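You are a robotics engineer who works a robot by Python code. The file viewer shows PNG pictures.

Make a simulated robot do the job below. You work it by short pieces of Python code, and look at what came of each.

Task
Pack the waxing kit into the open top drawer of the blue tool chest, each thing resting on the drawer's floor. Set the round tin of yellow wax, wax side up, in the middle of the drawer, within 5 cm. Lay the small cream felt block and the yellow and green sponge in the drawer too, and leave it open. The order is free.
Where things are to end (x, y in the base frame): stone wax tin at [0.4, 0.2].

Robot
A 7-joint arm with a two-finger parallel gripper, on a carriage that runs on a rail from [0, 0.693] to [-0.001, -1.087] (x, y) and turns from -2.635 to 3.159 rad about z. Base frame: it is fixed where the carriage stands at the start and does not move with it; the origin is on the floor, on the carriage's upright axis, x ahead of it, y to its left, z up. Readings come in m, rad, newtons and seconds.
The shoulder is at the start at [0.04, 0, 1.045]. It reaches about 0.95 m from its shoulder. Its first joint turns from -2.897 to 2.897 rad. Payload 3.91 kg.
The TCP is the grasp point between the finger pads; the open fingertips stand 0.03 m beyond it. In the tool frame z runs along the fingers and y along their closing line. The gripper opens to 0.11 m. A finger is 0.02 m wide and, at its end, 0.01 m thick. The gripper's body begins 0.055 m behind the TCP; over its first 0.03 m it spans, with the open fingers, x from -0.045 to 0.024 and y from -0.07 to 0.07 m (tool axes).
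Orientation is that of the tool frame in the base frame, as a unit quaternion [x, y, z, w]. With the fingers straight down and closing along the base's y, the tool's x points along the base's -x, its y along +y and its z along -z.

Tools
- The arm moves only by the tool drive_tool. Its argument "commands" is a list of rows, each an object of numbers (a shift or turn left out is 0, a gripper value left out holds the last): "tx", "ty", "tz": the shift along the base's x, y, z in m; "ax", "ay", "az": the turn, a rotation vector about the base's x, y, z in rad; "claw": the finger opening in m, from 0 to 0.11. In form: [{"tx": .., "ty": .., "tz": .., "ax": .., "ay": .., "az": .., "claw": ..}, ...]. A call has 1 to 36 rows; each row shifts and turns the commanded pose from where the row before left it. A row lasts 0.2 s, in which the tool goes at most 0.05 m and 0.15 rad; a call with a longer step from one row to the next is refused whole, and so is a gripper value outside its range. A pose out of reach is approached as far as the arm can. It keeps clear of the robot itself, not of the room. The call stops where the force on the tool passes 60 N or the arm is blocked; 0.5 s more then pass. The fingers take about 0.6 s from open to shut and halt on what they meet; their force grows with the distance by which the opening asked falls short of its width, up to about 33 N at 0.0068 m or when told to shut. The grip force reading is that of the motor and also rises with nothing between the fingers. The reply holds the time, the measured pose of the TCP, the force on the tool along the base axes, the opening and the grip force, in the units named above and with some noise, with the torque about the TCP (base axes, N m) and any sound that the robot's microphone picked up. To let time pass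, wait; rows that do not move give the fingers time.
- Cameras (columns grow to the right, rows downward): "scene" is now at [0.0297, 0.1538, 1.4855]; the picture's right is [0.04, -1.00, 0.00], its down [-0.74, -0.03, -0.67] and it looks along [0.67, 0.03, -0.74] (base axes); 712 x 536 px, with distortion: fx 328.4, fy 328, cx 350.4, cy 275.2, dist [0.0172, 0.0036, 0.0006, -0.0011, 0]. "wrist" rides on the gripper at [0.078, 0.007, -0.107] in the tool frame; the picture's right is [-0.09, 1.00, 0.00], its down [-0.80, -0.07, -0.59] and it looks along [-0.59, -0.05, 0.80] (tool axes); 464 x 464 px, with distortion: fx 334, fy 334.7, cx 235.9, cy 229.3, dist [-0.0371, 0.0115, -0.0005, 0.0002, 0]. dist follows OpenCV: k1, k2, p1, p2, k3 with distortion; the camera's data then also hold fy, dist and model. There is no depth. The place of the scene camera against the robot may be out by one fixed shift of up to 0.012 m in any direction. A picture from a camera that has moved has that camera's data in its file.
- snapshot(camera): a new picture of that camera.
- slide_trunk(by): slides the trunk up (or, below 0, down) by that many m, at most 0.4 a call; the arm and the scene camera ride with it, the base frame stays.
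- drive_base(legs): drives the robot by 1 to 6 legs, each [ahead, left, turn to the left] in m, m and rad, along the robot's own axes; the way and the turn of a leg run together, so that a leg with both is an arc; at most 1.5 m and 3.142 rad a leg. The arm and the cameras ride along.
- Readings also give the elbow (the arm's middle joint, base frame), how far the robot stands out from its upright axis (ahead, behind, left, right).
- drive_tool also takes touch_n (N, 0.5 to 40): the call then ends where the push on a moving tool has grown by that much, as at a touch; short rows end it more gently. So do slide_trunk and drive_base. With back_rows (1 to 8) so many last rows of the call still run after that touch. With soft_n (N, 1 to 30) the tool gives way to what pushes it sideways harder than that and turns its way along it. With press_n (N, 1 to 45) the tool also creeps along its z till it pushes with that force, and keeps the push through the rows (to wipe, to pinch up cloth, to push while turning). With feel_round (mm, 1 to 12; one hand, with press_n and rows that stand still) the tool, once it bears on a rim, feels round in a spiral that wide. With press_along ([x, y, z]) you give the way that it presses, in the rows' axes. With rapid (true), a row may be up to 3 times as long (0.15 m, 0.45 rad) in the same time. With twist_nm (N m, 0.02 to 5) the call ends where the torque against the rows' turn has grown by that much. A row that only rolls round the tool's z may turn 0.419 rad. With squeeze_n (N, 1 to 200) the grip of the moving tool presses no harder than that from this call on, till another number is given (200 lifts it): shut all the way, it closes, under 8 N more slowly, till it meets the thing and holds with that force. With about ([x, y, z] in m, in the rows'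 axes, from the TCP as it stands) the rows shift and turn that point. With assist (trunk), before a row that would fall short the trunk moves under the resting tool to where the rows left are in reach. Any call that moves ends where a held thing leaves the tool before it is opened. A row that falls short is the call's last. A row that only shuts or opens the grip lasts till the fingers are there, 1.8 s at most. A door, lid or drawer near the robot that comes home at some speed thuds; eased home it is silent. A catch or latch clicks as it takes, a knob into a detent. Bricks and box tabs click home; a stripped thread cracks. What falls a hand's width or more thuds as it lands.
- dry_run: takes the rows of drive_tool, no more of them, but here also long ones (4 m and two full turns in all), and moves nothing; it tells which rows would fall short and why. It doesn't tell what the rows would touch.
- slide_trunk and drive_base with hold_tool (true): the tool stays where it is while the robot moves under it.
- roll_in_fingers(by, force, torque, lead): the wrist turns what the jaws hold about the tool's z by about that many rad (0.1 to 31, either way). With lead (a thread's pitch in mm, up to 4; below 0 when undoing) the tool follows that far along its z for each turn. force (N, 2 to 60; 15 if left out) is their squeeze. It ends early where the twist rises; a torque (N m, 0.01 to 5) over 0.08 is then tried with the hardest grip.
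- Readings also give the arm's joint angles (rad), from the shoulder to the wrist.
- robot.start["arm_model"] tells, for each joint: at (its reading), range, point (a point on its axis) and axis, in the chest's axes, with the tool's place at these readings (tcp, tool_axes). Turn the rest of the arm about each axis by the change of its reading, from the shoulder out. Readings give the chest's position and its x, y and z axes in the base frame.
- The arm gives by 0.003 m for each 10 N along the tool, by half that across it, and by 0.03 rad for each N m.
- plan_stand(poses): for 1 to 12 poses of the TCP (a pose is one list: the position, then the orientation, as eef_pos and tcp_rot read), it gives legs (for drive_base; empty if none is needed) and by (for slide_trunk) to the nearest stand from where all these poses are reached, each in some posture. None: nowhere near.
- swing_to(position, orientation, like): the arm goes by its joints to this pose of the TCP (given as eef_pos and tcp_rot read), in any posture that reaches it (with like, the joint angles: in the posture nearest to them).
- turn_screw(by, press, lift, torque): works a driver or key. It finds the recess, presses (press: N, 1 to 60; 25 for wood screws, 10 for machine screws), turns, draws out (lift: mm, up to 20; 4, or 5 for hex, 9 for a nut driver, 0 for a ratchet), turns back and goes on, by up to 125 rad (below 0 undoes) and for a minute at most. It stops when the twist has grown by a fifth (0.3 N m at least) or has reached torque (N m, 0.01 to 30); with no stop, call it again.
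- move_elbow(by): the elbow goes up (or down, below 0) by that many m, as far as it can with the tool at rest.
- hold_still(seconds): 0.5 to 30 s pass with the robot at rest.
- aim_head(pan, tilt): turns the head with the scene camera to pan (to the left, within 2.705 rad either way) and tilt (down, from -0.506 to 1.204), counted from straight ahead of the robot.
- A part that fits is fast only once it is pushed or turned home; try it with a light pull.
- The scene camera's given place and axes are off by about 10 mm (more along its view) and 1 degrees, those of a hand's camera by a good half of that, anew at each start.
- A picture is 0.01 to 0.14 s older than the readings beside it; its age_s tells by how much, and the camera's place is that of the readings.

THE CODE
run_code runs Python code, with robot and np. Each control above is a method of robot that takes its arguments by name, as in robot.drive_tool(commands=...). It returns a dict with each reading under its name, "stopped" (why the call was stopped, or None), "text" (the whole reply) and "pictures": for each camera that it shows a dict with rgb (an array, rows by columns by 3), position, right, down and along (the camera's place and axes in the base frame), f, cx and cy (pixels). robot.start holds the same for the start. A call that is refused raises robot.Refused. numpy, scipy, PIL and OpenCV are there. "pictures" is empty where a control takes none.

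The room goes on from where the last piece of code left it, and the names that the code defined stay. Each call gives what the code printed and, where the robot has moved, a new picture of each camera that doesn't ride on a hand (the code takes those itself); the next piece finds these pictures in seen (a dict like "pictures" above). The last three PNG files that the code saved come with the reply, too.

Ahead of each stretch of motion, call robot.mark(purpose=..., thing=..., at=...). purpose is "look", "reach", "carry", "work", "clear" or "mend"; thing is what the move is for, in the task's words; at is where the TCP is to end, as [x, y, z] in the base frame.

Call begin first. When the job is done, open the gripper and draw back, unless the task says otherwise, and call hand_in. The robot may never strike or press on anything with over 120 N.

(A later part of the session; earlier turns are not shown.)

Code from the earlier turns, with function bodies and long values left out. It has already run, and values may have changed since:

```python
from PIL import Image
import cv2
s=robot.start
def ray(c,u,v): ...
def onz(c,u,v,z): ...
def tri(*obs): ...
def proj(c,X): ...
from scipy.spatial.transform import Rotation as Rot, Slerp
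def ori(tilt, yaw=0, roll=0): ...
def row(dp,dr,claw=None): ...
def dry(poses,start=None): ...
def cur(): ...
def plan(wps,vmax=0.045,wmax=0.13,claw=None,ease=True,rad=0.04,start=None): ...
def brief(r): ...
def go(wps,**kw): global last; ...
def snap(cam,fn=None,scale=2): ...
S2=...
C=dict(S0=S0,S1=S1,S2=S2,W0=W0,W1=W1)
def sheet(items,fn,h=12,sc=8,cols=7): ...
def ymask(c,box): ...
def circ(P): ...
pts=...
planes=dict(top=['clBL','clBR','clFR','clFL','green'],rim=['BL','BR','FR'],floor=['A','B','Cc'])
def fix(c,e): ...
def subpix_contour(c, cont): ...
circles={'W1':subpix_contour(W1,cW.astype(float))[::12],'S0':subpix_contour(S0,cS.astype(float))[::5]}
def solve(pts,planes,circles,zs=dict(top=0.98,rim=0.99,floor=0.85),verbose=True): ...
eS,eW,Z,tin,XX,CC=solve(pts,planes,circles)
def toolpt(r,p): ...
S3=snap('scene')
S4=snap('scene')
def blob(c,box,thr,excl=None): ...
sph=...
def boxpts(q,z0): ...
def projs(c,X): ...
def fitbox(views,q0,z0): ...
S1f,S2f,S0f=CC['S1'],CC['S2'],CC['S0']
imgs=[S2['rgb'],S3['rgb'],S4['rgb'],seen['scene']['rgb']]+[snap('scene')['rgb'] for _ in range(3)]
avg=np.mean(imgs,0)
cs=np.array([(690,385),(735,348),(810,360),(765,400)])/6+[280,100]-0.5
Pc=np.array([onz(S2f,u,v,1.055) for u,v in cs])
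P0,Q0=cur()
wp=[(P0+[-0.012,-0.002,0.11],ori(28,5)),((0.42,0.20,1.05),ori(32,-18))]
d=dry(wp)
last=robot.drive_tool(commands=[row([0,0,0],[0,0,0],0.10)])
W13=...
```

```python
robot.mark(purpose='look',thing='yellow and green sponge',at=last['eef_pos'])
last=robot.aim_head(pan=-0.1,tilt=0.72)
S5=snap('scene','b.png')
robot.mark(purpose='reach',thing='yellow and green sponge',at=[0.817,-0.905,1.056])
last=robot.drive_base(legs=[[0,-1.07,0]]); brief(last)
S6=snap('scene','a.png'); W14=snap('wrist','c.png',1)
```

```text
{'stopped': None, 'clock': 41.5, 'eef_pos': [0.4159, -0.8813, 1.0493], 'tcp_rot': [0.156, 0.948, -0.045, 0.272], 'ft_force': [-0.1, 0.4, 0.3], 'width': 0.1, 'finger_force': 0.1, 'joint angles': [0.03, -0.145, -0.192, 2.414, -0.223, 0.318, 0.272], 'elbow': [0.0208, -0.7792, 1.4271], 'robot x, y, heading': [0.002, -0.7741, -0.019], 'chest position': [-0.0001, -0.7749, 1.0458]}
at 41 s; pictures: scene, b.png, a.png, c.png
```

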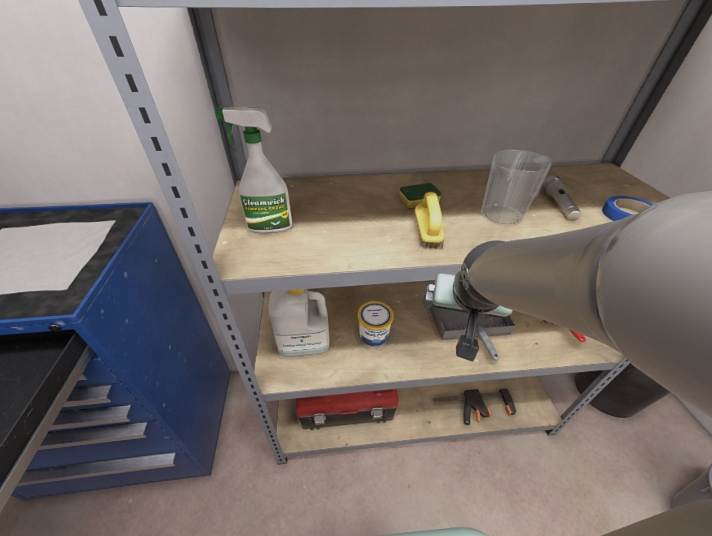

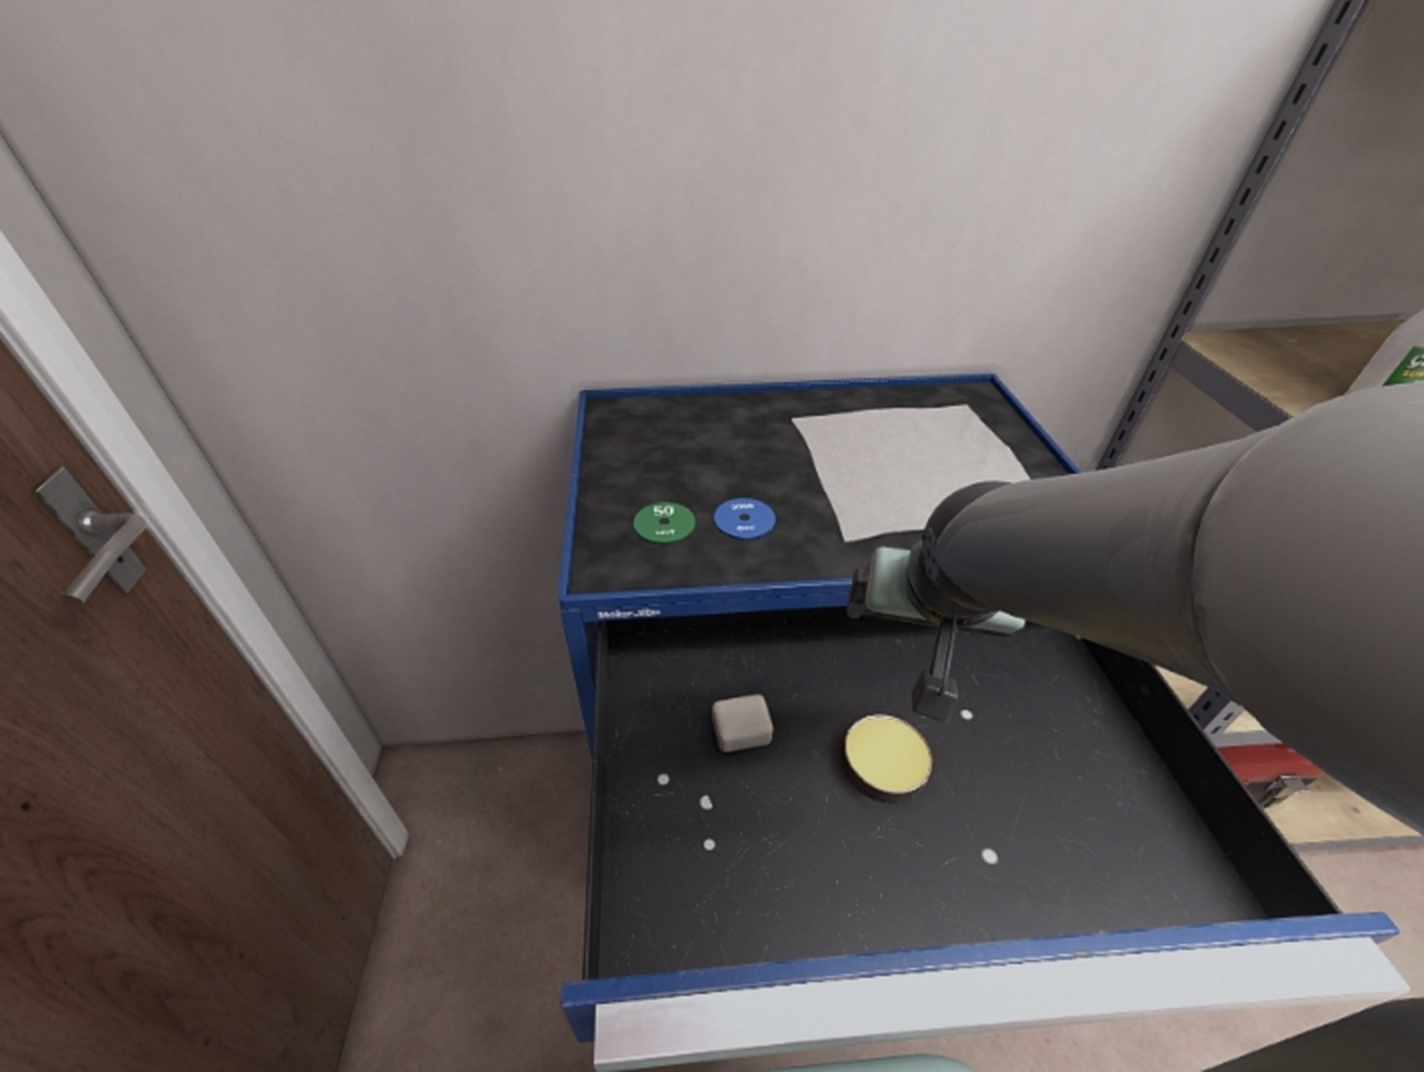

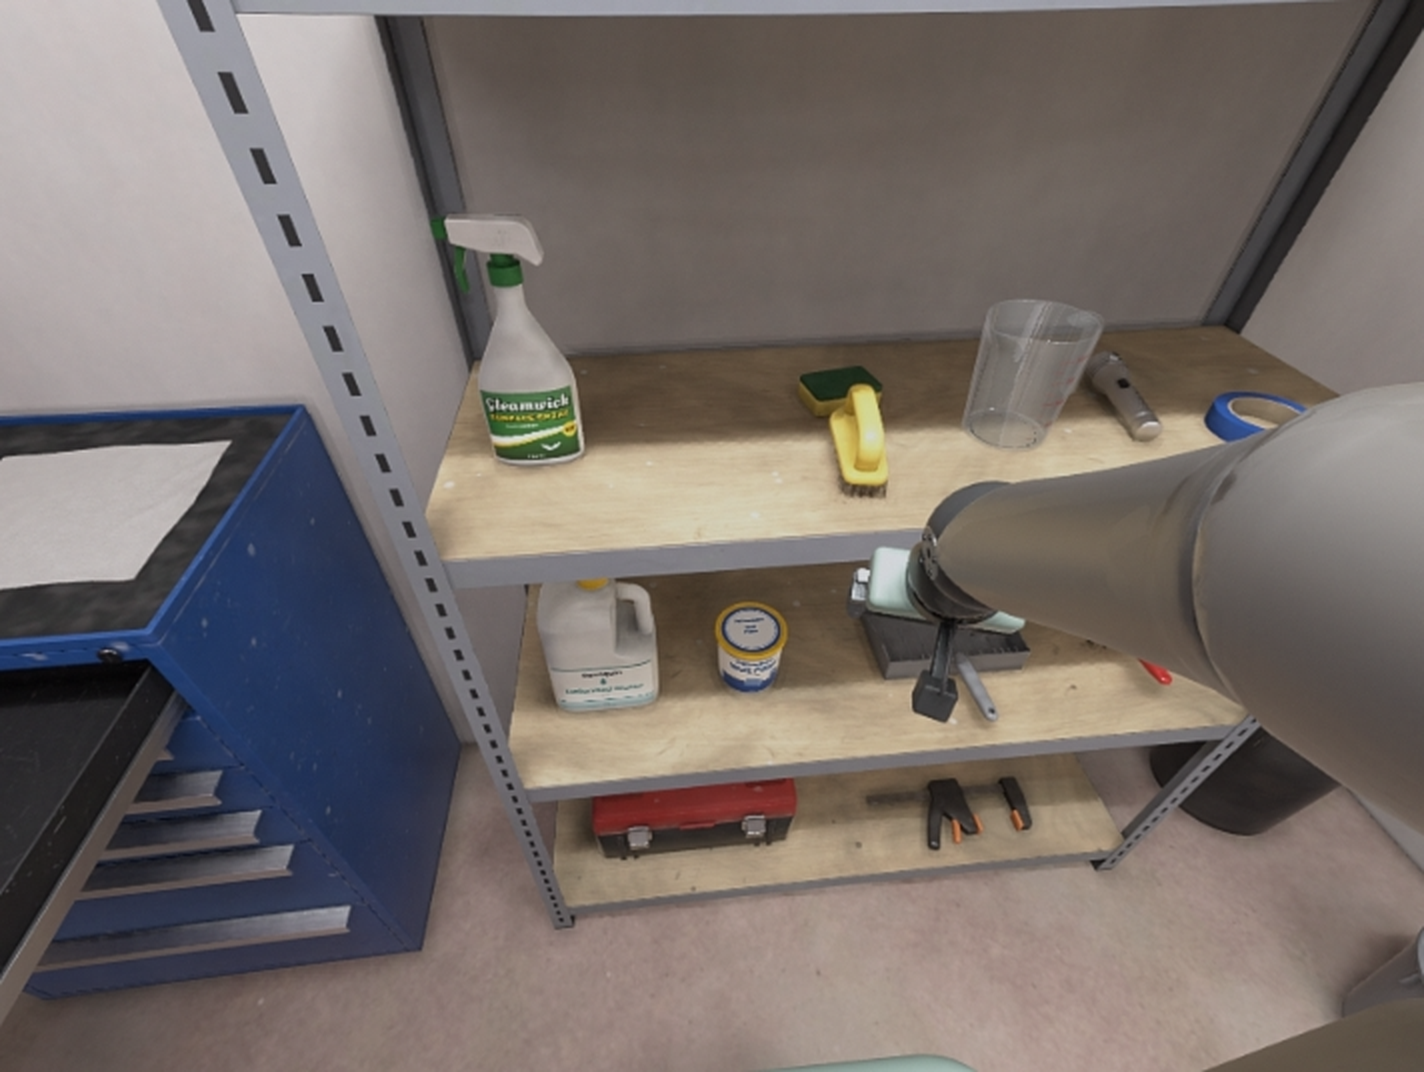

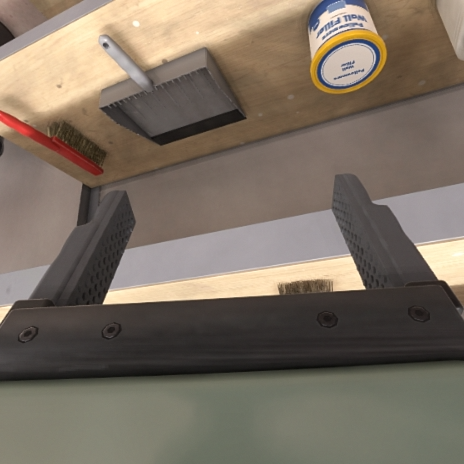

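```python
avg6=np.mean([S6['rgb']]+[snap('scene')['rgb'] for _ in range(4)],0)
def gridcrop(img,box,sc,fn,step=5,gain=1.0):
    x0,y0,x1,y1=box
    M=np.array([[1/sc,0,x0],[0,1/sc,y0]],float)
    t=cv2.warpAffine(np.clip(img*gain,0,255).astype(np.uint8),M,((x1-x0)*sc,(y1-y0)*sc),flags=cv2.INTER_CUBIC|cv2.WARP_INVERSE_MAP)
    for x in range(x0,x1,step):
        for y in range(y0,y1,step): cv2.circle(t,((x-x0)*sc,(y-y0)*sc),1,(255,0,0),-1)
        cv2.putText(t,str(x),((x-x0)*sc,12),0,0.4,(0,255,255),1)
    for y in range(y0,y1,step): cv2.putText(t,str(y),(0,(y-y0)*sc+4),0,0.4,(0,255,255),1)
    Image.fromarray(t).save(fn)
gridcrop(avg6,(385,175,465,260),12,'a.png',gain=1.2)
gridcrop(avg,(385,145,465,190),16,'b.png',gain=1.3)
gridcrop(avg6,(415,265,520,370),10,'c.png',gain=1.3)
S6f=fix(S6,eS);S5f=fix(S5,eS)
print('check BR',proj(S6f,XX['BR']),'(151,202.5)  clBR',proj(S6f,XX['clBR']),'(116,220.3) clFR',proj(S6f,XX['clFR']),'(68,289)')
print('S5 A',proj(S5f,XX['A']),'(483,357.2) B',proj(S5f,XX['B']),'(494.7,428) green',proj(S5f,XX['green']),'(331.7,260.5)')
print('tin',onz(S5f,444,377,0.856))
```

```text
check BR [154.61282715 202.27181789] (151,202.5)  clBR [116.81035545 220.76163666] (116,220.3) clFR [ 67.86363969 290.5324175 ] (68,289)
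S5 A [481.48588131 356.18660325] (483,357.2) B [493.09129341 426.95129008] (494.7,428) green [330.81432834 259.73910349] (331.7,260.5)
tin [0.39152814 0.20108497 0.856     ]
at 41 s; pictures: a.png, b.png, c.png
```

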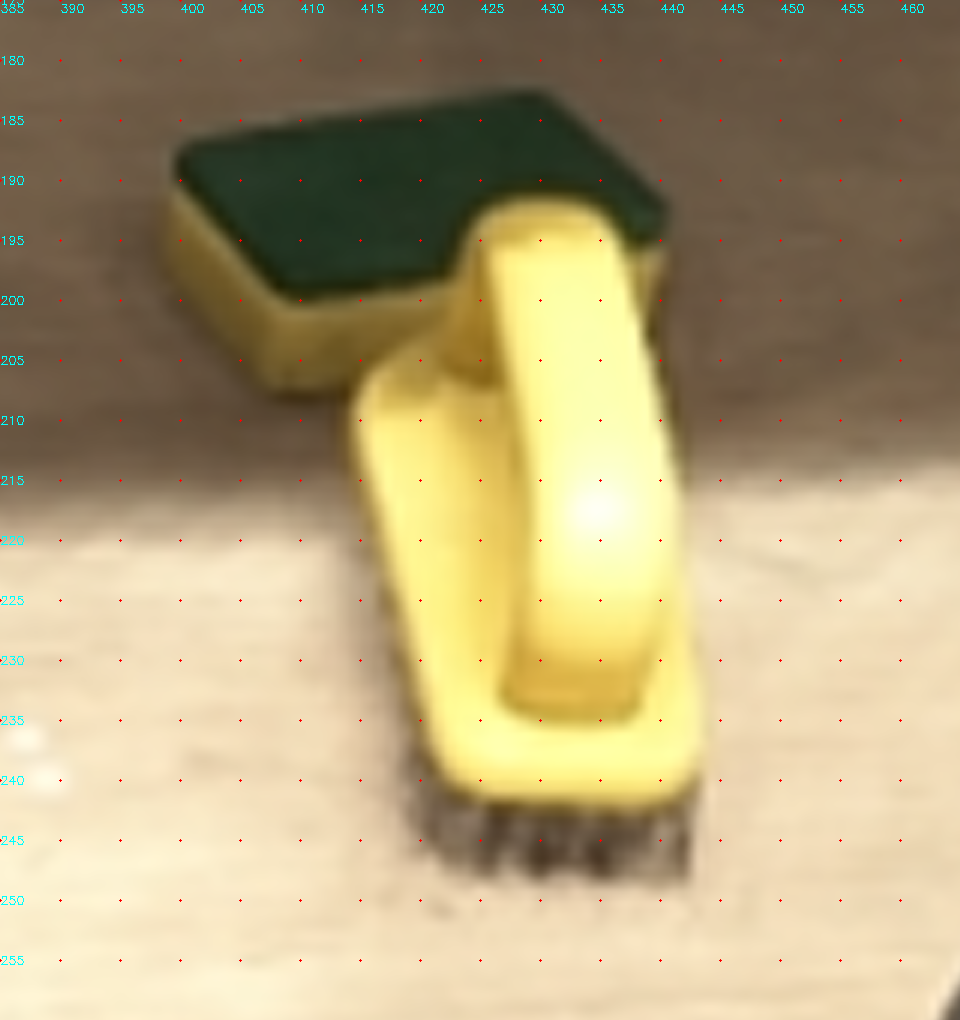

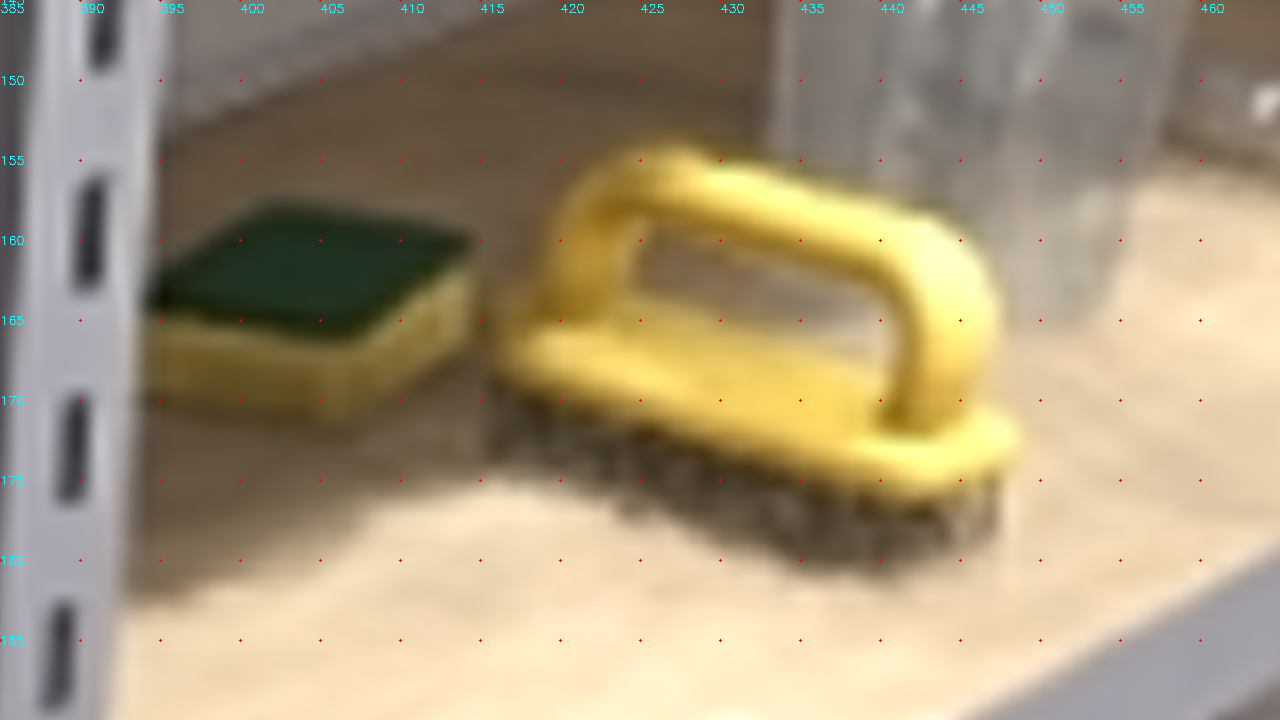

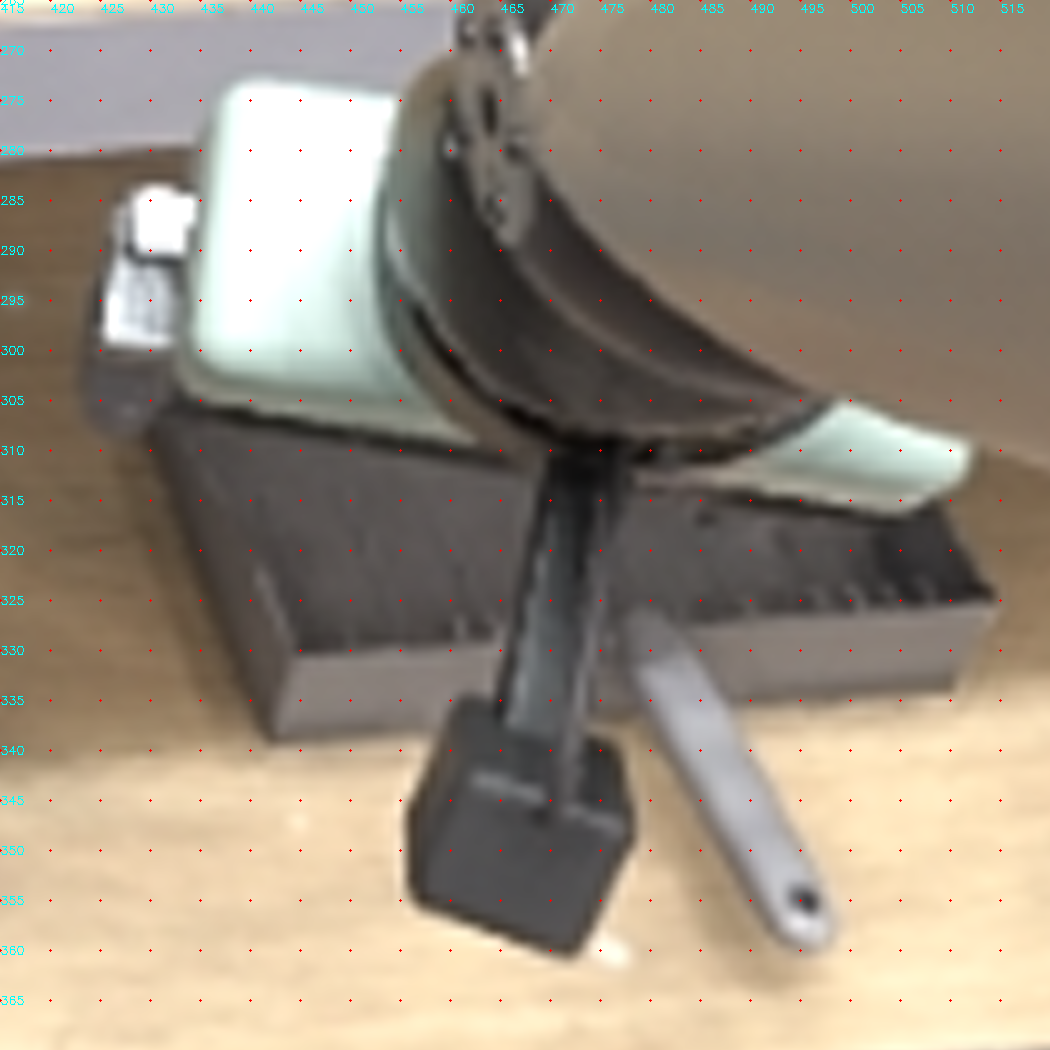

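```python
C.update(S5=S5,S6=S6,W13=W13)
pts['BR'].update(S6=(151.3,202.3),S5=(497,186.8))
pts['BL'].update(S5=(290,195.5))
pts['clBR'].update(S6=(115.8,220.2),S5=(484.3,202.3))
pts['clFR'].update(S6=(67.8,289))
pts['clBL'].update(S5=(395.7,209.3),W13=(342,271.7))
pts['clFL'].update(S5=(422,270.3),W13=(305.5,212.2))
pts['A'].update(S5=(483,357.2),W13=(110.7,31.6))
pts['B'].update(S5=(494.7,428))
pts['Cc'].update(S5=(352.8,400.8))
pts['green'].update(S5=(331.7,260.5))
pts['FR'].update(S6=(76.5,318.5))
pts['spFL']=dict(S6=(409,198),S2=(406.5,164.7))
pts['spBR']=dict(S6=(429.7,182.3),S2=(402.3,157.3))
pts['spFR']=dict(S6=(441,192),S2=(414.7,159.6))
pts['spFLb']=dict(S6=(408,208.2),S2=(406,171.5))
pts['dot']=dict(S6=(224.7,241.8),S2=(355,211),S0=(620.3,198.2))
pts['dot2']=dict(S6=(388,238.5),S2=(430.7,190))
sheet([(n+' '+k,C[k],uv) for n,o in pts.items() for k,uv in o.items() if k in('S5','S6','W13') or n.startswith('dot')],'a.png')
planes['shelf']=['spFLb','dot','dot2']; planes['sptop']=['spFL','spBR','spFR']
eS2,eW2,Z2,tin2,XX2,CC2=solve(pts,planes,circles,zs=dict(top=0.96,rim=0.966,floor=0.83,shelf=1.025,sptop=1.055))
```

```text
cost 54.605168898214295 eS [-0.021  -0.0107 -0.0096  0.0064  0.0024  0.0102] eW [ 0.0015  0.0063 -0.0014  0.0038 -0.0009 -0.011 ]
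{'top': np.float64(0.9635), 'rim': np.float64(0.9694), 'floor': np.float64(0.838), 'shelf': np.float64(1.0334), 'sptop': np.float64(1.0638)} [0.0037 0.0042 0.004  0.0041 0.0045] tin [0.7857 0.41   0.9869 0.043 ] [0.0032 0.0028 0.0043 0.0005]
BL [0.9992 0.5447 0.9693] {'S0': [-0.0, -0.1], 'W1': [0.0, -0.1], 'S5': [0.0, -0.2]}
BR [ 0.9945 -0.1329  0.9712] {'S0': [-0.3, 0.4], 'S1': [-0.4, 0.4], 'S2': [0.2, 0.0], 'S6': [0.6, -0.2], 'S5': [0.3, -0.2]}
FR [ 0.5403 -0.1329  0.9681] {'S0': [0.1, 0.6], 'W0': [-0.1, 0.4], 'S2': [0.8, 0.8], 'S6': [-0.5, -1.5]}
clBL [0.8975 0.2237 0.9637] {'S0': [-0.1, 0.2], 'W1': [-0.1, 0.0], 'S5': [-0.3, -0.2], 'W13': [-0.1, -0.0]}
clBR [ 0.9133 -0.0586  0.9637] {'S0': [0.3, 0.1], 'S1': [-0.1, 0.0], 'S2': [0.0, -0.1], 'S6': [-0.0, 0.0], 'S5': [-0.3, -0.0]}
clFR [ 0.6315 -0.0703  0.9635] {'S0': [-0.1, -0.7], 'W0': [0.0, 0.1], 'S1': [0.5, 0.2], 'S2': [-0.2, -0.1], 'S6': [-0.0, 0.4]}
clFL [0.6147 0.2116 0.9629] {'S0': [-0.1, -0.2], 'S1': [-0.0, -0.1], 'S5': [0.2, 0.6], 'W13': [0.0, 0.1]}
A [0.4462 0.093  0.838 ] {'S0': [0.0, -0.1], 'W0': [-0.0, -0.4], 'S1': [0.1, -0.2], 'S2': [-0.0, -0.1], 'S5': [0.0, -0.2], 'W13': [0.1, -0.1]}
B [0.2895 0.1322 0.8381] {'S0': [0.0, -0.0], 'S2': [0.1, 0.0], 'S5': [-0.1, -0.0]}
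Cc [0.3659 0.401  0.838 ] {'S0': [-0.0, -0.1], 'S2': [-0.1, -0.1], 'S5': [-0.0, 0.3]}
green [0.6712 0.4265 0.9638] {'S0': [0.2, 0.1], 'S2': [-0.1, 0.1], 'S5': [0.0, -0.1]}
spFL [ 0.7808 -0.8696  1.0635] {'S6': [-0.1, -0.2], 'S2': [0.2, 0.2]}
spBR [ 0.8568 -0.9459  1.0641] {'S6': [0.0, -0.0], 'S2': [-0.0, 0.2]}
spFR [ 0.7996 -0.9599  1.0639] {'S6': [0.0, 0.2], 'S2': [-0.1, -0.3]}
spFLb [ 0.7808 -0.8707  1.0333] {'S6': [-0.0, -0.2], 'S2': [0.1, 0.3]}
dot [ 0.6796 -0.4172  1.0328] {'S6': [-0.1, 0.1], 'S2': [0.1, 0.0], 'S0': [0.1, -0.3]}
dot2 [ 0.6371 -0.7903  1.034 ] {'S6': [0.1, 3.9], 'S2': [-5.8, -5.6]}
at 41 s; pictures: a.png
```

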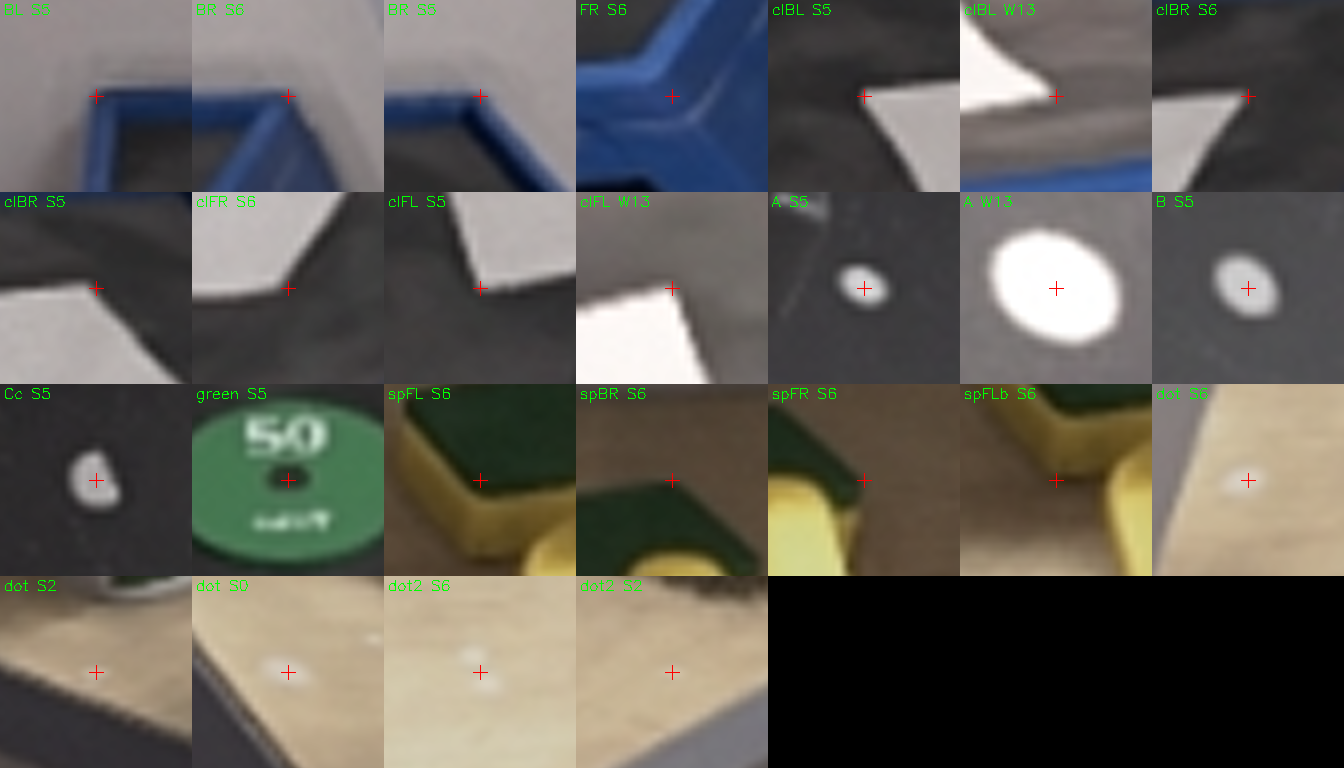

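```python
del pts['dot2']; planes['shelf']=['spFLb','dot']; pts['FR']['S6']=(77,316.8)
eS2,eW2,Z2,tin2,XX2,CC2=solve(pts,planes,circles,zs=dict(top=0.96,rim=0.966,floor=0.83,shelf=1.025,sptop=1.055),verbose=False)
print(eS2.round(4),eW2.round(4),{k:round(v,4) for k,v in Z2.items()})
A6,A2=CC2['S6'],CC2['S2'];zs_=Z2['shelf'];zt=Z2['sptop']
Pc=np.array([onz(A6,u,v,zt) for u,v in [(409,198.3),(398.7,187.2),(429.9,182.1),(441.3,192.2)]]);print(Pc.round(4),Pc.mean(0))
for i in range(4):
    d_=Pc[(i+1)%4]-Pc[i];print(np.linalg.norm(d_).round(3),np.degrees(np.arctan2(d_[1],d_[0])).round(1))
print('handle near top',tri((A6,434.7,218),(A2,443,158.3)),'far top',tri((A6,430.7,195),(A2,427,154.3)))
print('base far-left top',tri((A6,415.5,208),(A2,417.5,166.5)),'near-left',tri((A6,423,239),(A2,442,174)))
print('bristle',onz(A6,420,248,zs_),onz(A6,442.5,248,zs_))
print('cup',onz(A6,503,212,zs_),'rim',onz(A6,494,155,zs_+0.15),'bottle',onz(A6,291,225,zs_),'edge',onz(A6,350,271.5,zs_))
print('W14 bristle',tri((fix(W14,eW2),305,293),(A6,431,248.3)))
```

```text
[-0.0214 -0.0104 -0.0095  0.0064  0.0021  0.01  ] [ 0.0018  0.0062 -0.0014  0.0035 -0.0007 -0.011 ] {'top': np.float64(0.9636), 'rim': np.float64(0.9695), 'floor': np.float64(0.838), 'shelf': np.float64(1.0331), 'sptop': np.float64(1.0643)}
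[[ 0.7769 -0.8687  1.0643]
 [ 0.838  -0.8549  1.0643]
 [ 0.8576 -0.9465  1.0643]
 [ 0.799  -0.9604  1.0643]] [ 0.81787182 -0.90760599  1.06429601]
0.063 12.7
0.094 -77.9
0.06 -166.6
0.094 103.6
handle near top (array([ 0.6179, -0.8797,  1.1138]), [0.0066, 0.0066]) far top (array([ 0.7029, -0.8957,  1.1146]), [0.0018, 0.0018])
base far-left top (array([ 0.7278, -0.873 ,  1.0657]), [0.0006, 0.0006]) near-left (array([ 0.6034, -0.8583,  1.0648]), [0.0013, 0.0013])
bristle [ 0.61042915 -0.85817111  1.0330679 ] [ 0.60514668 -0.90847368  1.0330679 ]
cup [ 0.73586703 -1.10976436  1.0330679 ] rim [ 0.74180295 -1.04200714  1.1830679 ] bottle [ 0.7332458  -0.56654607  1.0330679 ] edge [ 0.5479249  -0.69326006  1.0330679 ]
W14 bristle (array([ 0.5903, -0.8791,  1.0475]), [0.0038, 0.0038])
at 41 s; pictures: none, as the robot has not moved
```

```python
def boxs(lo,hi,st=0.006):
    g=[np.linspace(a,b,max(2,int((b-a)/st)+1)) for a,b in zip(lo,hi)]
    P=np.stack(np.meshgrid(*g,indexing='ij'),-1).reshape(-1,3)
    on=np.any(np.isclose(P,lo)|np.isclose(P,hi),1);return P[on]
def hand(w):
    Ps=[]
    for sg in(1,-1):
        for z0,z1,th in((0.005,0.03,0.011),(-0.055,0.005,0.018)):
            Ps.append(boxs([-0.01,w/2,z0],[0.01,w/2+th,z1],0.004)*[1,sg,1])
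    Ps.append(boxs([-0.045,-0.074,-0.085],[0.024,0.074,-0.055]))
    Ps.append(boxs([-0.048,-0.07,-0.12],[0.03,0.07,-0.085]))
    Ps.append(boxs([-0.042,-0.042,-0.25],[0.042,0.042,-0.12],0.012))
    Ps.append(boxs([0.06,-0.012,-0.14],[0.106,0.026,-0.094]))
    return np.vstack(Ps)
from scipy.spatial import cKDTree
Rb=Rot.from_euler('z',-6,degrees=True)
brush=np.vstack([boxs([-0.07,-0.028,0],[0.07,0.028,0.035],0.004),boxs([-0.058,-0.012,0.035],[0.058,0.012,0.07],0.004),boxs([-0.048,-0.012,0.07],[0.048,0.012,0.084],0.004)])
brush=Rb.apply(brush)+[0.669,-0.890,1.033]
def cyl(c,r,z0,z1): return np.array([[c[0]+r*np.cos(a),c[1]+r*np.sin(a),z] for a in np.linspace(0,6.28,50) for z in np.arange(z0,z1,0.006)])
TB=cKDTree(brush);TO=cKDTree(np.vstack([cyl((0.736,-1.11),0.07,1.033,1.19),cyl((0.745,-0.52),0.06,1.033,1.31)]))
def clear(P,Q,w):
    H=Q.apply(hand(w))+P
    return round(TB.query(H)[0].min(),3),round(TO.query(H)[0].min(),3),round(H[:,2].min()-1.033,3)
sc=np.array([0.818,-0.9076]);ax=np.array([np.cos(np.radians(-77)),np.sin(np.radians(-77))])
sh=np.array([0.04,-0.7755,1.0458])
def grasp(t,yaw,along,lean=0):
    Q=Rot.from_rotvec(np.radians(lean)*np.array([np.cos(np.radians(yaw)),np.sin(np.radians(yaw)),0]))*ori(t,yaw)
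    c=np.r_[sc+ax*along,0]-Q.apply([0,0,0.018])
    c[2]=1.033+0.004-Q.apply(hand(0.085))[:,2].min()
    return c,Q
for t in (40,45,50):
  for yaw in (-62,-68,-74):
    for lean in (0,4):
      for al in (-0.015,):
        G,Q=grasp(t,yaw,al,lean);wr=G-Q.apply([0,0,0.2055])
        print(t,yaw,lean,al,G.round(3),clear(G,Q,0.088),'reach',np.linalg.norm(wr-sh).round(3))
```

```text
40 -62 0 -0.015 [ 0.809 -0.883  1.066] (np.float64(0.003), np.float64(0.112), np.float64(0.004)) reach 0.729
40 -62 4 -0.015 [ 0.808 -0.883  1.07 ] (np.float64(0.002), np.float64(0.112), np.float64(0.004)) reach 0.72
40 -68 0 -0.015 [ 0.81  -0.882  1.066] (np.float64(0.008), np.float64(0.111), np.float64(0.004)) reach 0.743
40 -68 4 -0.015 [ 0.809 -0.883  1.07 ] (np.float64(0.006), np.float64(0.114), np.float64(0.004)) reach 0.733
40 -74 0 -0.015 [ 0.811 -0.882  1.066] (np.float64(0.008), np.float64(0.113), np.float64(0.004)) reach 0.757
40 -74 4 -0.015 [ 0.811 -0.882  1.07 ] (np.float64(0.006), np.float64(0.113), np.float64(0.004)) reach 0.746
45 -62 0 -0.015 [ 0.809 -0.882  1.065] (np.float64(0.003), np.float64(0.1), np.float64(0.004)) reach 0.72
45 -62 4 -0.015 [ 0.808 -0.882  1.069] (np.float64(0.002), np.float64(0.105), np.float64(0.004)) reach 0.711
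45 -68 0 -0.015 [ 0.81  -0.881  1.065] (np.float64(0.006), np.float64(0.096), np.float64(0.004)) reach 0.735
45 -68 4 -0.015 [ 0.809 -0.882  1.069] (np.float64(0.005), np.float64(0.099), np.float64(0.004)) reach 0.725
45 -74 0 -0.015 [ 0.811 -0.881  1.065] (np.float64(0.006), np.float64(0.099), np.float64(0.004)) reach 0.75
45 -74 4 -0.015 [ 0.81  -0.881  1.069] (np.float64(0.005), np.float64(0.099), np.float64(0.004)) reach 0.74
50 -62 0 -0.015 [ 0.808 -0.881  1.064] (np.float64(0.003), np.float64(0.088), np.float64(0.004)) reach 0.711
50 -62 4 -0.015 [ 0.807 -0.881  1.068] (np.float64(0.002), np.float64(0.093), np.float64(0.004)) reach 0.703
50 -68 0 -0.015 [ 0.809 -0.88   1.064] (np.float64(0.004), np.float64(0.084), np.float64(0.004)) reach 0.727
50 -68 4 -0.015 [ 0.809 -0.881  1.068] (np.float64(0.003), np.float64(0.086), np.float64(0.004)) reach 0.719
50 -74 0 -0.015 [ 0.811 -0.88   1.064] (np.float64(0.005), np.float64(0.086), np.float64(0.004)) reach 0.744
50 -74 4 -0.015 [ 0.81  -0.88   1.068] (np.float64(0.003), np.float64(0.086), np.float64(0.004)) reach 0.735
at 41 s; pictures: none, as the robot has not moved
```

```python
# rounder handle model
prof=[(x,0.072) for x in np.linspace(-0.028,0.028,15)]+[(sg*(0.028+0.019*np.sin(a)),0.053+0.019*np.cos(a)) for sg in(1,-1) for a in np.linspace(0,np.pi/2,8)]+[(sg*0.047,z) for sg in(1,-1) for z in np.linspace(0.035,0.053,5)]
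hd=np.array([[x,0,z] for x,z in prof]);hd=(hd[:,None]+0.0115*sph[None]).reshape(-1,3)
brush=Rb.apply(np.vstack([boxs([-0.07,-0.028,0],[0.07,0.028,0.035],0.004),hd]))+[0.667,-0.890,1.033]
TB=cKDTree(brush)
im=S6['rgb'].copy();im=cv2.resize(im,None,fx=6,fy=6,interpolation=cv2.INTER_CUBIC)
for u,v in projs(A6,brush[::7]): cv2.circle(im,(int(u*6+3),int(v*6+3)),1,(255,0,0),-1)
im2=cv2.resize(S2['rgb'],None,fx=6,fy=6,interpolation=cv2.INTER_CUBIC)
for u,v in projs(A2,brush[::7]): cv2.circle(im2,(int(u*6+3),int(v*6+3)),1,(255,0,0),-1)
Image.fromarray(np.hstack([im[170*6:260*6,385*6:465*6],im2[120*6:210*6,385*6:465*6]])).save('a.png')
for t in (40,45):
  for yaw in (-66,-70,-74):
    for lean in (0,4):
      for al in (-0.018,-0.026):
        G,Q=grasp(t,yaw,al,lean);wr=G-Q.apply([0,0,0.2055])
        print(t,yaw,lean,al,G.round(3),[float(x) for x in clear(G,Q,0.084)],'reach',np.linalg.norm(wr-sh).round(3))
```

```text
40 -66 0 -0.018 [ 0.809 -0.879  1.066] [0.01, 0.108, 0.004] reach 0.738
40 -66 0 -0.026 [ 0.807 -0.872  1.066] [0.008, 0.1, 0.004] reach 0.736
40 -66 4 -0.018 [ 0.808 -0.88   1.07 ] [0.009, 0.112, 0.004] reach 0.728
40 -66 4 -0.026 [ 0.807 -0.872  1.07 ] [0.007, 0.104, 0.004] reach 0.726
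40 -70 0 -0.018 [ 0.81  -0.879  1.066] [0.01, 0.108, 0.004] reach 0.747
40 -70 0 -0.026 [ 0.808 -0.871  1.066] [0.008, 0.1, 0.004] reach 0.745
40 -70 4 -0.018 [ 0.809 -0.88   1.07 ] [0.009, 0.11, 0.004] reach 0.736
40 -70 4 -0.026 [ 0.807 -0.872  1.07 ] [0.007, 0.102, 0.004] reach 0.735
40 -74 0 -0.018 [ 0.811 -0.879  1.066] [0.01, 0.11, 0.004] reach 0.756
40 -74 0 -0.026 [ 0.809 -0.871  1.066] [0.008, 0.102, 0.004] reach 0.755
40 -74 4 -0.018 [ 0.81  -0.879  1.07 ] [0.009, 0.11, 0.004] reach 0.746
40 -74 4 -0.026 [ 0.808 -0.871  1.07 ] [0.007, 0.102, 0.004] reach 0.744
45 -66 0 -0.018 [ 0.809 -0.878  1.065] [0.009, 0.094, 0.004] reach 0.729
45 -66 0 -0.026 [ 0.807 -0.871  1.065] [0.006, 0.086, 0.004] reach 0.728
45 -66 4 -0.018 [ 0.808 -0.879  1.069] [0.007, 0.098, 0.004] reach 0.72
45 -66 4 -0.026 [ 0.806 -0.871  1.069] [0.005, 0.09, 0.004] reach 0.719
45 -70 0 -0.018 [ 0.81  -0.878  1.065] [0.009, 0.094, 0.004] reach 0.739
45 -70 0 -0.026 [ 0.808 -0.87   1.065] [0.006, 0.086, 0.004] reach 0.738
45 -70 4 -0.018 [ 0.809 -0.878  1.069] [0.007, 0.095, 0.004] reach 0.73
45 -70 4 -0.026 [ 0.807 -0.871  1.069] [0.005, 0.087, 0.004] reach 0.728
45 -74 0 -0.018 [ 0.81  -0.878  1.065] [0.009, 0.096, 0.004] reach 0.75
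45 -74 0 -0.026 [ 0.809 -0.87   1.065] [0.007, 0.088, 0.004] reach 0.748
45 -74 4 -0.018 [ 0.81  -0.878  1.069] [0.008, 0.096, 0.004] reach 0.74
45 -74 4 -0.026 [ 0.808 -0.87   1.069] [0.006, 0.088, 0.004] reach 0.739
at 41 s; pictures: a.png
```

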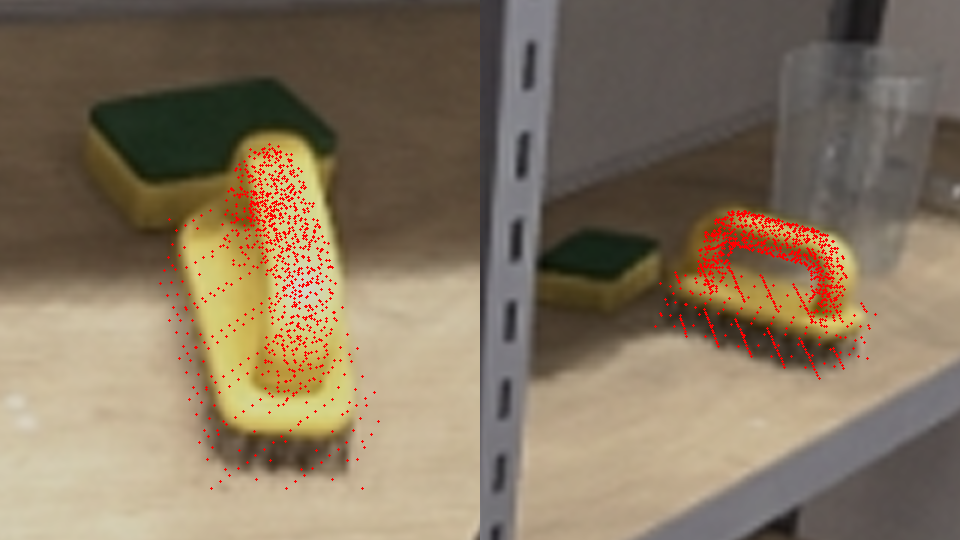

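```python
prof=[(x,0.072) for x in np.linspace(-0.036,0.036,19)]+[(sg*(0.036+0.019*np.sin(a)),0.053+0.019*np.cos(a)) for sg in(1,-1) for a in np.linspace(0,np.pi/2,8)]+[(sg*0.055,z) for sg in(1,-1) for z in np.linspace(0.035,0.053,5)]
hd=np.array([[x,0,z] for x,z in prof]);hd=(hd[:,None]+sph[None]*[0.009,0.012,0.0105]).reshape(-1,3)
bs=boxs([-0.069,-0.025,0],[0.069,0.025,0.034],0.003)
k=(np.maximum(np.abs(bs[:,0])-0.057,0)**2+np.maximum(np.abs(bs[:,1])-0.013,0)**2)<=0.0125**2
brush=Rb.apply(np.vstack([bs[k],hd]))+[0.668,-0.890,1.033];TB=cKDTree(brush)
im=cv2.resize(S6['rgb'],None,fx=6,fy=6,interpolation=cv2.INTER_CUBIC);im2=cv2.resize(S2['rgb'],None,fx=6,fy=6,interpolation=cv2.INTER_CUBIC)
for I,c in((im,A6),(im2,A2)):
    for u,v in projs(c,brush[::5]): cv2.circle(I,(int(u*6+3),int(v*6+3)),1,(255,0,0),-1)
Image.fromarray(np.hstack([im[170*6:260*6,385*6:465*6],im2[120*6:210*6,385*6:465*6]])).save('a.png')
def parts(P,Q,w):
    h=hand(w);d=TB.query(Q.apply(h)+P)[0]
    return dict(fing=round(float(d[h[:,2]>-0.0549].min()),3),body=round(float(d[(h[:,2]<=-0.055)&(h[:,0]<0.05)].min()),3),cam=round(float(d[h[:,0]>0.05].min()),3))
for t in (35,40,45):
  for yaw in (-66,-72):
      for al in (-0.012,-0.02,-0.028):
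        G,Q=grasp(t,yaw,al,0);wr=G-Q.apply([0,0,0.2055])
        print(t,yaw,al,G.round(3),parts(G,Q,0.08),'reach',np.linalg.norm(wr-sh).round(3),np.linalg.norm(wr-sh-[0,0,0.1]).round(3))
for t in (16,18,20,22,25):
    for yaw in (13,17):
        G,Q=grasp(t,yaw,0,0);G=G+[0.004,0.001,0];wr=G-Q.apply([0,0,0.2055])
        print(t,yaw,G.round(3),parts(G,Q,0.11),'reach',np.linalg.norm(wr-sh).round(3),np.linalg.norm(wr-sh-[0,0,0.1]).round(3))
```

```text
35 -66 -0.012 [ 0.811 -0.886  1.067] {'fing': 0.016, 'body': 0.008, 'cam': 0.09} reach 0.748 0.729
35 -66 -0.02 [ 0.809 -0.879  1.067] {'fing': 0.013, 'body': 0.012, 'cam': 0.096} reach 0.746 0.727
35 -66 -0.028 [ 0.808 -0.871  1.067] {'fing': 0.011, 'body': 0.016, 'cam': 0.102} reach 0.744 0.725
35 -72 -0.012 [ 0.812 -0.886  1.067] {'fing': 0.015, 'body': 0.015, 'cam': 0.098} reach 0.76 0.741
35 -72 -0.02 [ 0.81  -0.878  1.067] {'fing': 0.013, 'body': 0.019, 'cam': 0.104} reach 0.758 0.739
35 -72 -0.028 [ 0.809 -0.87   1.067] {'fing': 0.012, 'body': 0.022, 'cam': 0.11} reach 0.756 0.738
40 -66 -0.012 [ 0.811 -0.885  1.066] {'fing': 0.014, 'body': 0.008, 'cam': 0.089} reach 0.739 0.721
40 -66 -0.02 [ 0.809 -0.878  1.066] {'fing': 0.012, 'body': 0.012, 'cam': 0.095} reach 0.737 0.72
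40 -66 -0.028 [ 0.807 -0.87   1.066] {'fing': 0.01, 'body': 0.017, 'cam': 0.102} reach 0.736 0.718
40 -72 -0.012 [ 0.812 -0.885  1.066] {'fing': 0.014, 'body': 0.015, 'cam': 0.098} reach 0.752 0.735
40 -72 -0.02 [ 0.81  -0.877  1.066] {'fing': 0.012, 'body': 0.019, 'cam': 0.104} reach 0.751 0.734
40 -72 -0.028 [ 0.808 -0.869  1.066] {'fing': 0.012, 'body': 0.023, 'cam': 0.11} reach 0.749 0.732
45 -66 -0.012 [ 0.81  -0.884  1.065] {'fing': 0.012, 'body': 0.008, 'cam': 0.088} reach 0.73 0.714
45 -66 -0.02 [ 0.808 -0.876  1.065] {'fing': 0.01, 'body': 0.013, 'cam': 0.095} reach 0.729 0.713
45 -66 -0.028 [ 0.807 -0.869  1.065] {'fing': 0.01, 'body': 0.017, 'cam': 0.102} reach 0.727 0.711
45 -72 -0.012 [ 0.811 -0.884  1.065] {'fing': 0.013, 'body': 0.015, 'cam': 0.097} reach 0.746 0.73
45 -72 -0.02 [ 0.81  -0.876  1.065] {'fing': 0.012, 'body': 0.02, 'cam': 0.104} reach 0.744 0.729
45 -72 -0.028 [ 0.808 -0.868  1.065] {'fing': 0.012, 'body': 0.024, 'cam': 0.11} reach 0.743 0.727
16 13 [ 0.817 -0.908  1.069] {'fing': 0.06, 'body': 0.047, 'cam': 0.02} reach 0.769 0.746
16 17 [ 0.817 -0.908  1.069] {'fing': 0.056, 'body': 0.045, 'cam': 0.026} reach 0.77 0.748
18 13 [ 0.817 -0.908  1.069] {'fing': 0.059, 'body': 0.045, 'cam': 0.017} reach 0.762 0.739
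18 17 [ 0.817 -0.908  1.069] {'fing': 0.055, 'body': 0.042, 'cam': 0.023} reach 0.764 0.741
20 13 [ 0.816 -0.908  1.069] {'fing': 0.057, 'body': 0.042, 'cam': 0.015} reach 0.754 0.732
20 17 [ 0.816 -0.908  1.069] {'fing': 0.054, 'body': 0.04, 'cam': 0.021} reach 0.757 0.735
22 13 [ 0.815 -0.908  1.069] {'fing': 0.056, 'body': 0.04, 'cam': 0.012} reach 0.747 0.725
22 17 [ 0.816 -0.909  1.069] {'fing': 0.052, 'body': 0.037, 'cam': 0.019} reach 0.75 0.728
25 13 [ 0.815 -0.908  1.068] {'fing': 0.054, 'body': 0.034, 'cam': 0.009} reach 0.737 0.715
25 17 [ 0.815 -0.909  1.068] {'fing': 0.049, 'body': 0.032, 'cam': 0.016} reach 0.74 0.718
at 41 s; pictures: a.png
```

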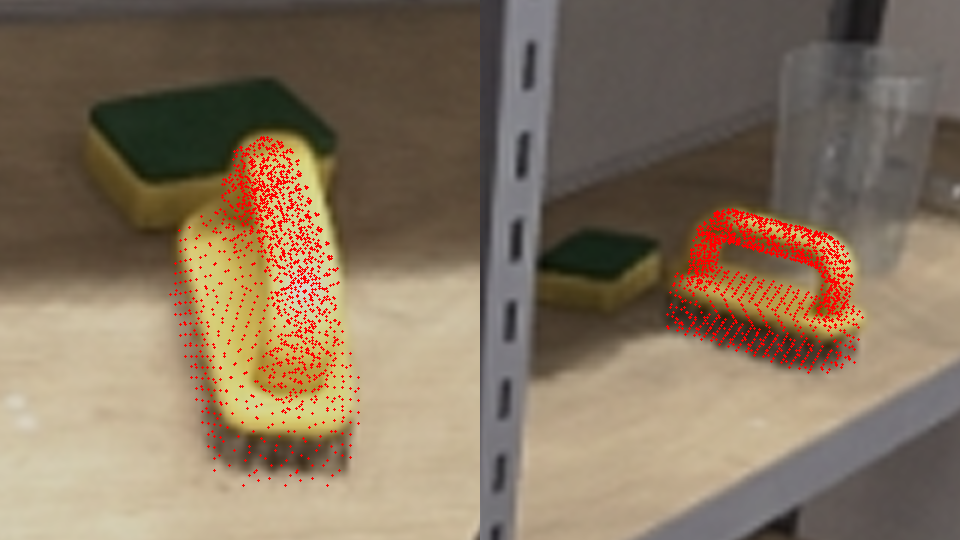

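```python
Gs,Qs=grasp(44,-70,-0.019,0);Gs=Gs+[0.002,0,0];print(Gs)
pre=Gs-Qs.apply([0,0,0.075])+[-0.002,0,0.0]
def sim(rows,w,start=None):
    P,Q=start if start is not None else cur();out=[]
    for r_ in rows:
        for _ in range(2):
            P=P+np.array([r_['tx'],r_['ty'],r_['tz']])/2;Q=Rot.from_rotvec(np.array([r_['ax'],r_['ay'],r_['az']])/2)*Q
            out.append([float(x) for x in clear(P,Q,w)])
    return np.array(out)
robot.mark(purpose='reach',thing='yellow and green sponge',at=[round(float(x),3) for x in Gs])
P0,Q0=cur()
wp=[((0.62,-0.815,1.145),ori(39,-47)),(pre,Qs)]
o=sim(plan(wp,start=(P0+[0,0,0.09],Q0),rad=0.1),0.1,(P0+[0,0,0.09],Q0));print(pre,o.min(0))
if o.min(0)[0]>0.02:
    last=robot.slide_trunk(by=0.09);brief(last)
    d=dry(wp+[(Gs,Qs)]);print(d['text'])
    if d['text'].startswith('every'):
        go(wp,vmax=0.04,rad=0.1,claw=0.084)
        W15=snap('wrist','a.png');rW15=last;S7=snap('scene','b.png')
```

```text
[ 0.81144936 -0.87733719  1.06552678]
[ 0.79163032 -0.82837979  1.11947726] [0.005 0.043 0.058]
at 41 s; pictures: none, as the robot has not moved
```

```python
st=(P0+[0,0,0.09],Q0)
print(o[:,0],o[:,1])
for mid,q_,pr in [((0.62,-0.80,1.16),ori(39,-47),pre),((0.66,-0.81,1.17),ori(40,-52),pre),((0.70,-0.815,1.165),ori(41,-58),pre+[0,0,0.005]),((0.72,-0.81,1.16),ori(42,-60),pre+[0,0,0.005])]:
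    o=sim(plan([(mid,q_),(pr,Qs)],start=st,rad=0.06),0.084,st);print(mid,o.min(0),o[-1])
o=sim(plan([(Gs,Qs)],start=(pre,Qs),vmax=0.015),0.082,(pre,Qs));print(o[:,0])
```

```text
[0.146 0.137 0.119 0.102 0.087 0.075 0.067 0.064 0.048 0.033 0.02  0.011
 0.005 0.006 0.006 0.006 0.007 0.011 0.016 0.022] [0.28  0.274 0.262 0.251 0.241 0.232 0.224 0.217 0.208 0.189 0.17  0.152
 0.138 0.117 0.093 0.072 0.055 0.045 0.043 0.044]
(0.62, -0.8, 1.16) [0.016 0.042 0.058] [0.029 0.044 0.058]
(0.66, -0.81, 1.17) [0.018 0.043 0.058] [0.029 0.044 0.058]
(0.7, -0.815, 1.165) [0.022 0.043 0.063] [0.031 0.044 0.063]
(0.72, -0.81, 1.16) [0.019 0.041 0.063] [0.031 0.044 0.063]
[0.029 0.028 0.024 0.02  0.018 0.018 0.018 0.016 0.012 0.012 0.012 0.012
 0.012 0.012]
at 41 s; pictures: none, as the robot has not moved
```

```python
pre2=pre+[0,0,0.005]
wp=[((0.70,-0.815,1.172),ori(41,-58)),(pre2,Qs)]
last=robot.slide_trunk(by=0.09);brief(last)
o=sim(plan(wp,rad=0.06),0.084);print(o.min(0))
d=dry(wp+[(Gs,Qs)]);print(d['text'])
if d['text'].startswith('every') and o.min(0)[0]>0.018:
    go(wp,vmax=0.035,rad=0.06,claw=0.084)
    W15=snap('wrist','a.png');rW15=last;S7=snap('scene','b.png')
```

```text
{'stopped': None, 'clock': 43.1, 'eef_pos': [0.4168, -0.8806, 1.1385], 'tcp_rot': [0.156, 0.949, -0.044, 0.272], 'ft_force': [0.2, -0.2, -0.4], 'width': 0.1, 'finger_force': 0.0, 'joint angles': [0.028, -0.145, -0.192, 2.416, -0.225, 0.318, 0.274], 'elbow': [0.0222, -0.7802, 1.5192], 'robot x, y, heading': [0.002, -0.7737, -0.019], 'chest position': [-0.0005, -0.7736, 1.1364]}
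[0.024 0.043 0.063]
every row is in reach
{'stopped': None, 'clock': 46.2, 'eef_pos': [0.7903, -0.8297, 1.1255], 'tcp_rot': [0.531, 0.761, -0.215, 0.306], 'ft_force': [0.1, 0.9, 0.3], 'width': 0.0839, 'finger_force': 0.0, 'joint angles': [-0.154, 1.042, -0.066, 0.695, -0.721, 1.276, 1.497], 'elbow': [0.3816, -0.7306, 1.2947], 'robot x, y, heading': [0.002, -0.7737, -0.019], 'chest position': [-0.0006, -0.7737, 1.1364]}
["joints allow a turn about the tool's z of: [1.571, -4.538]"]
at 46 s; pictures: scene, a.png, b.png
```

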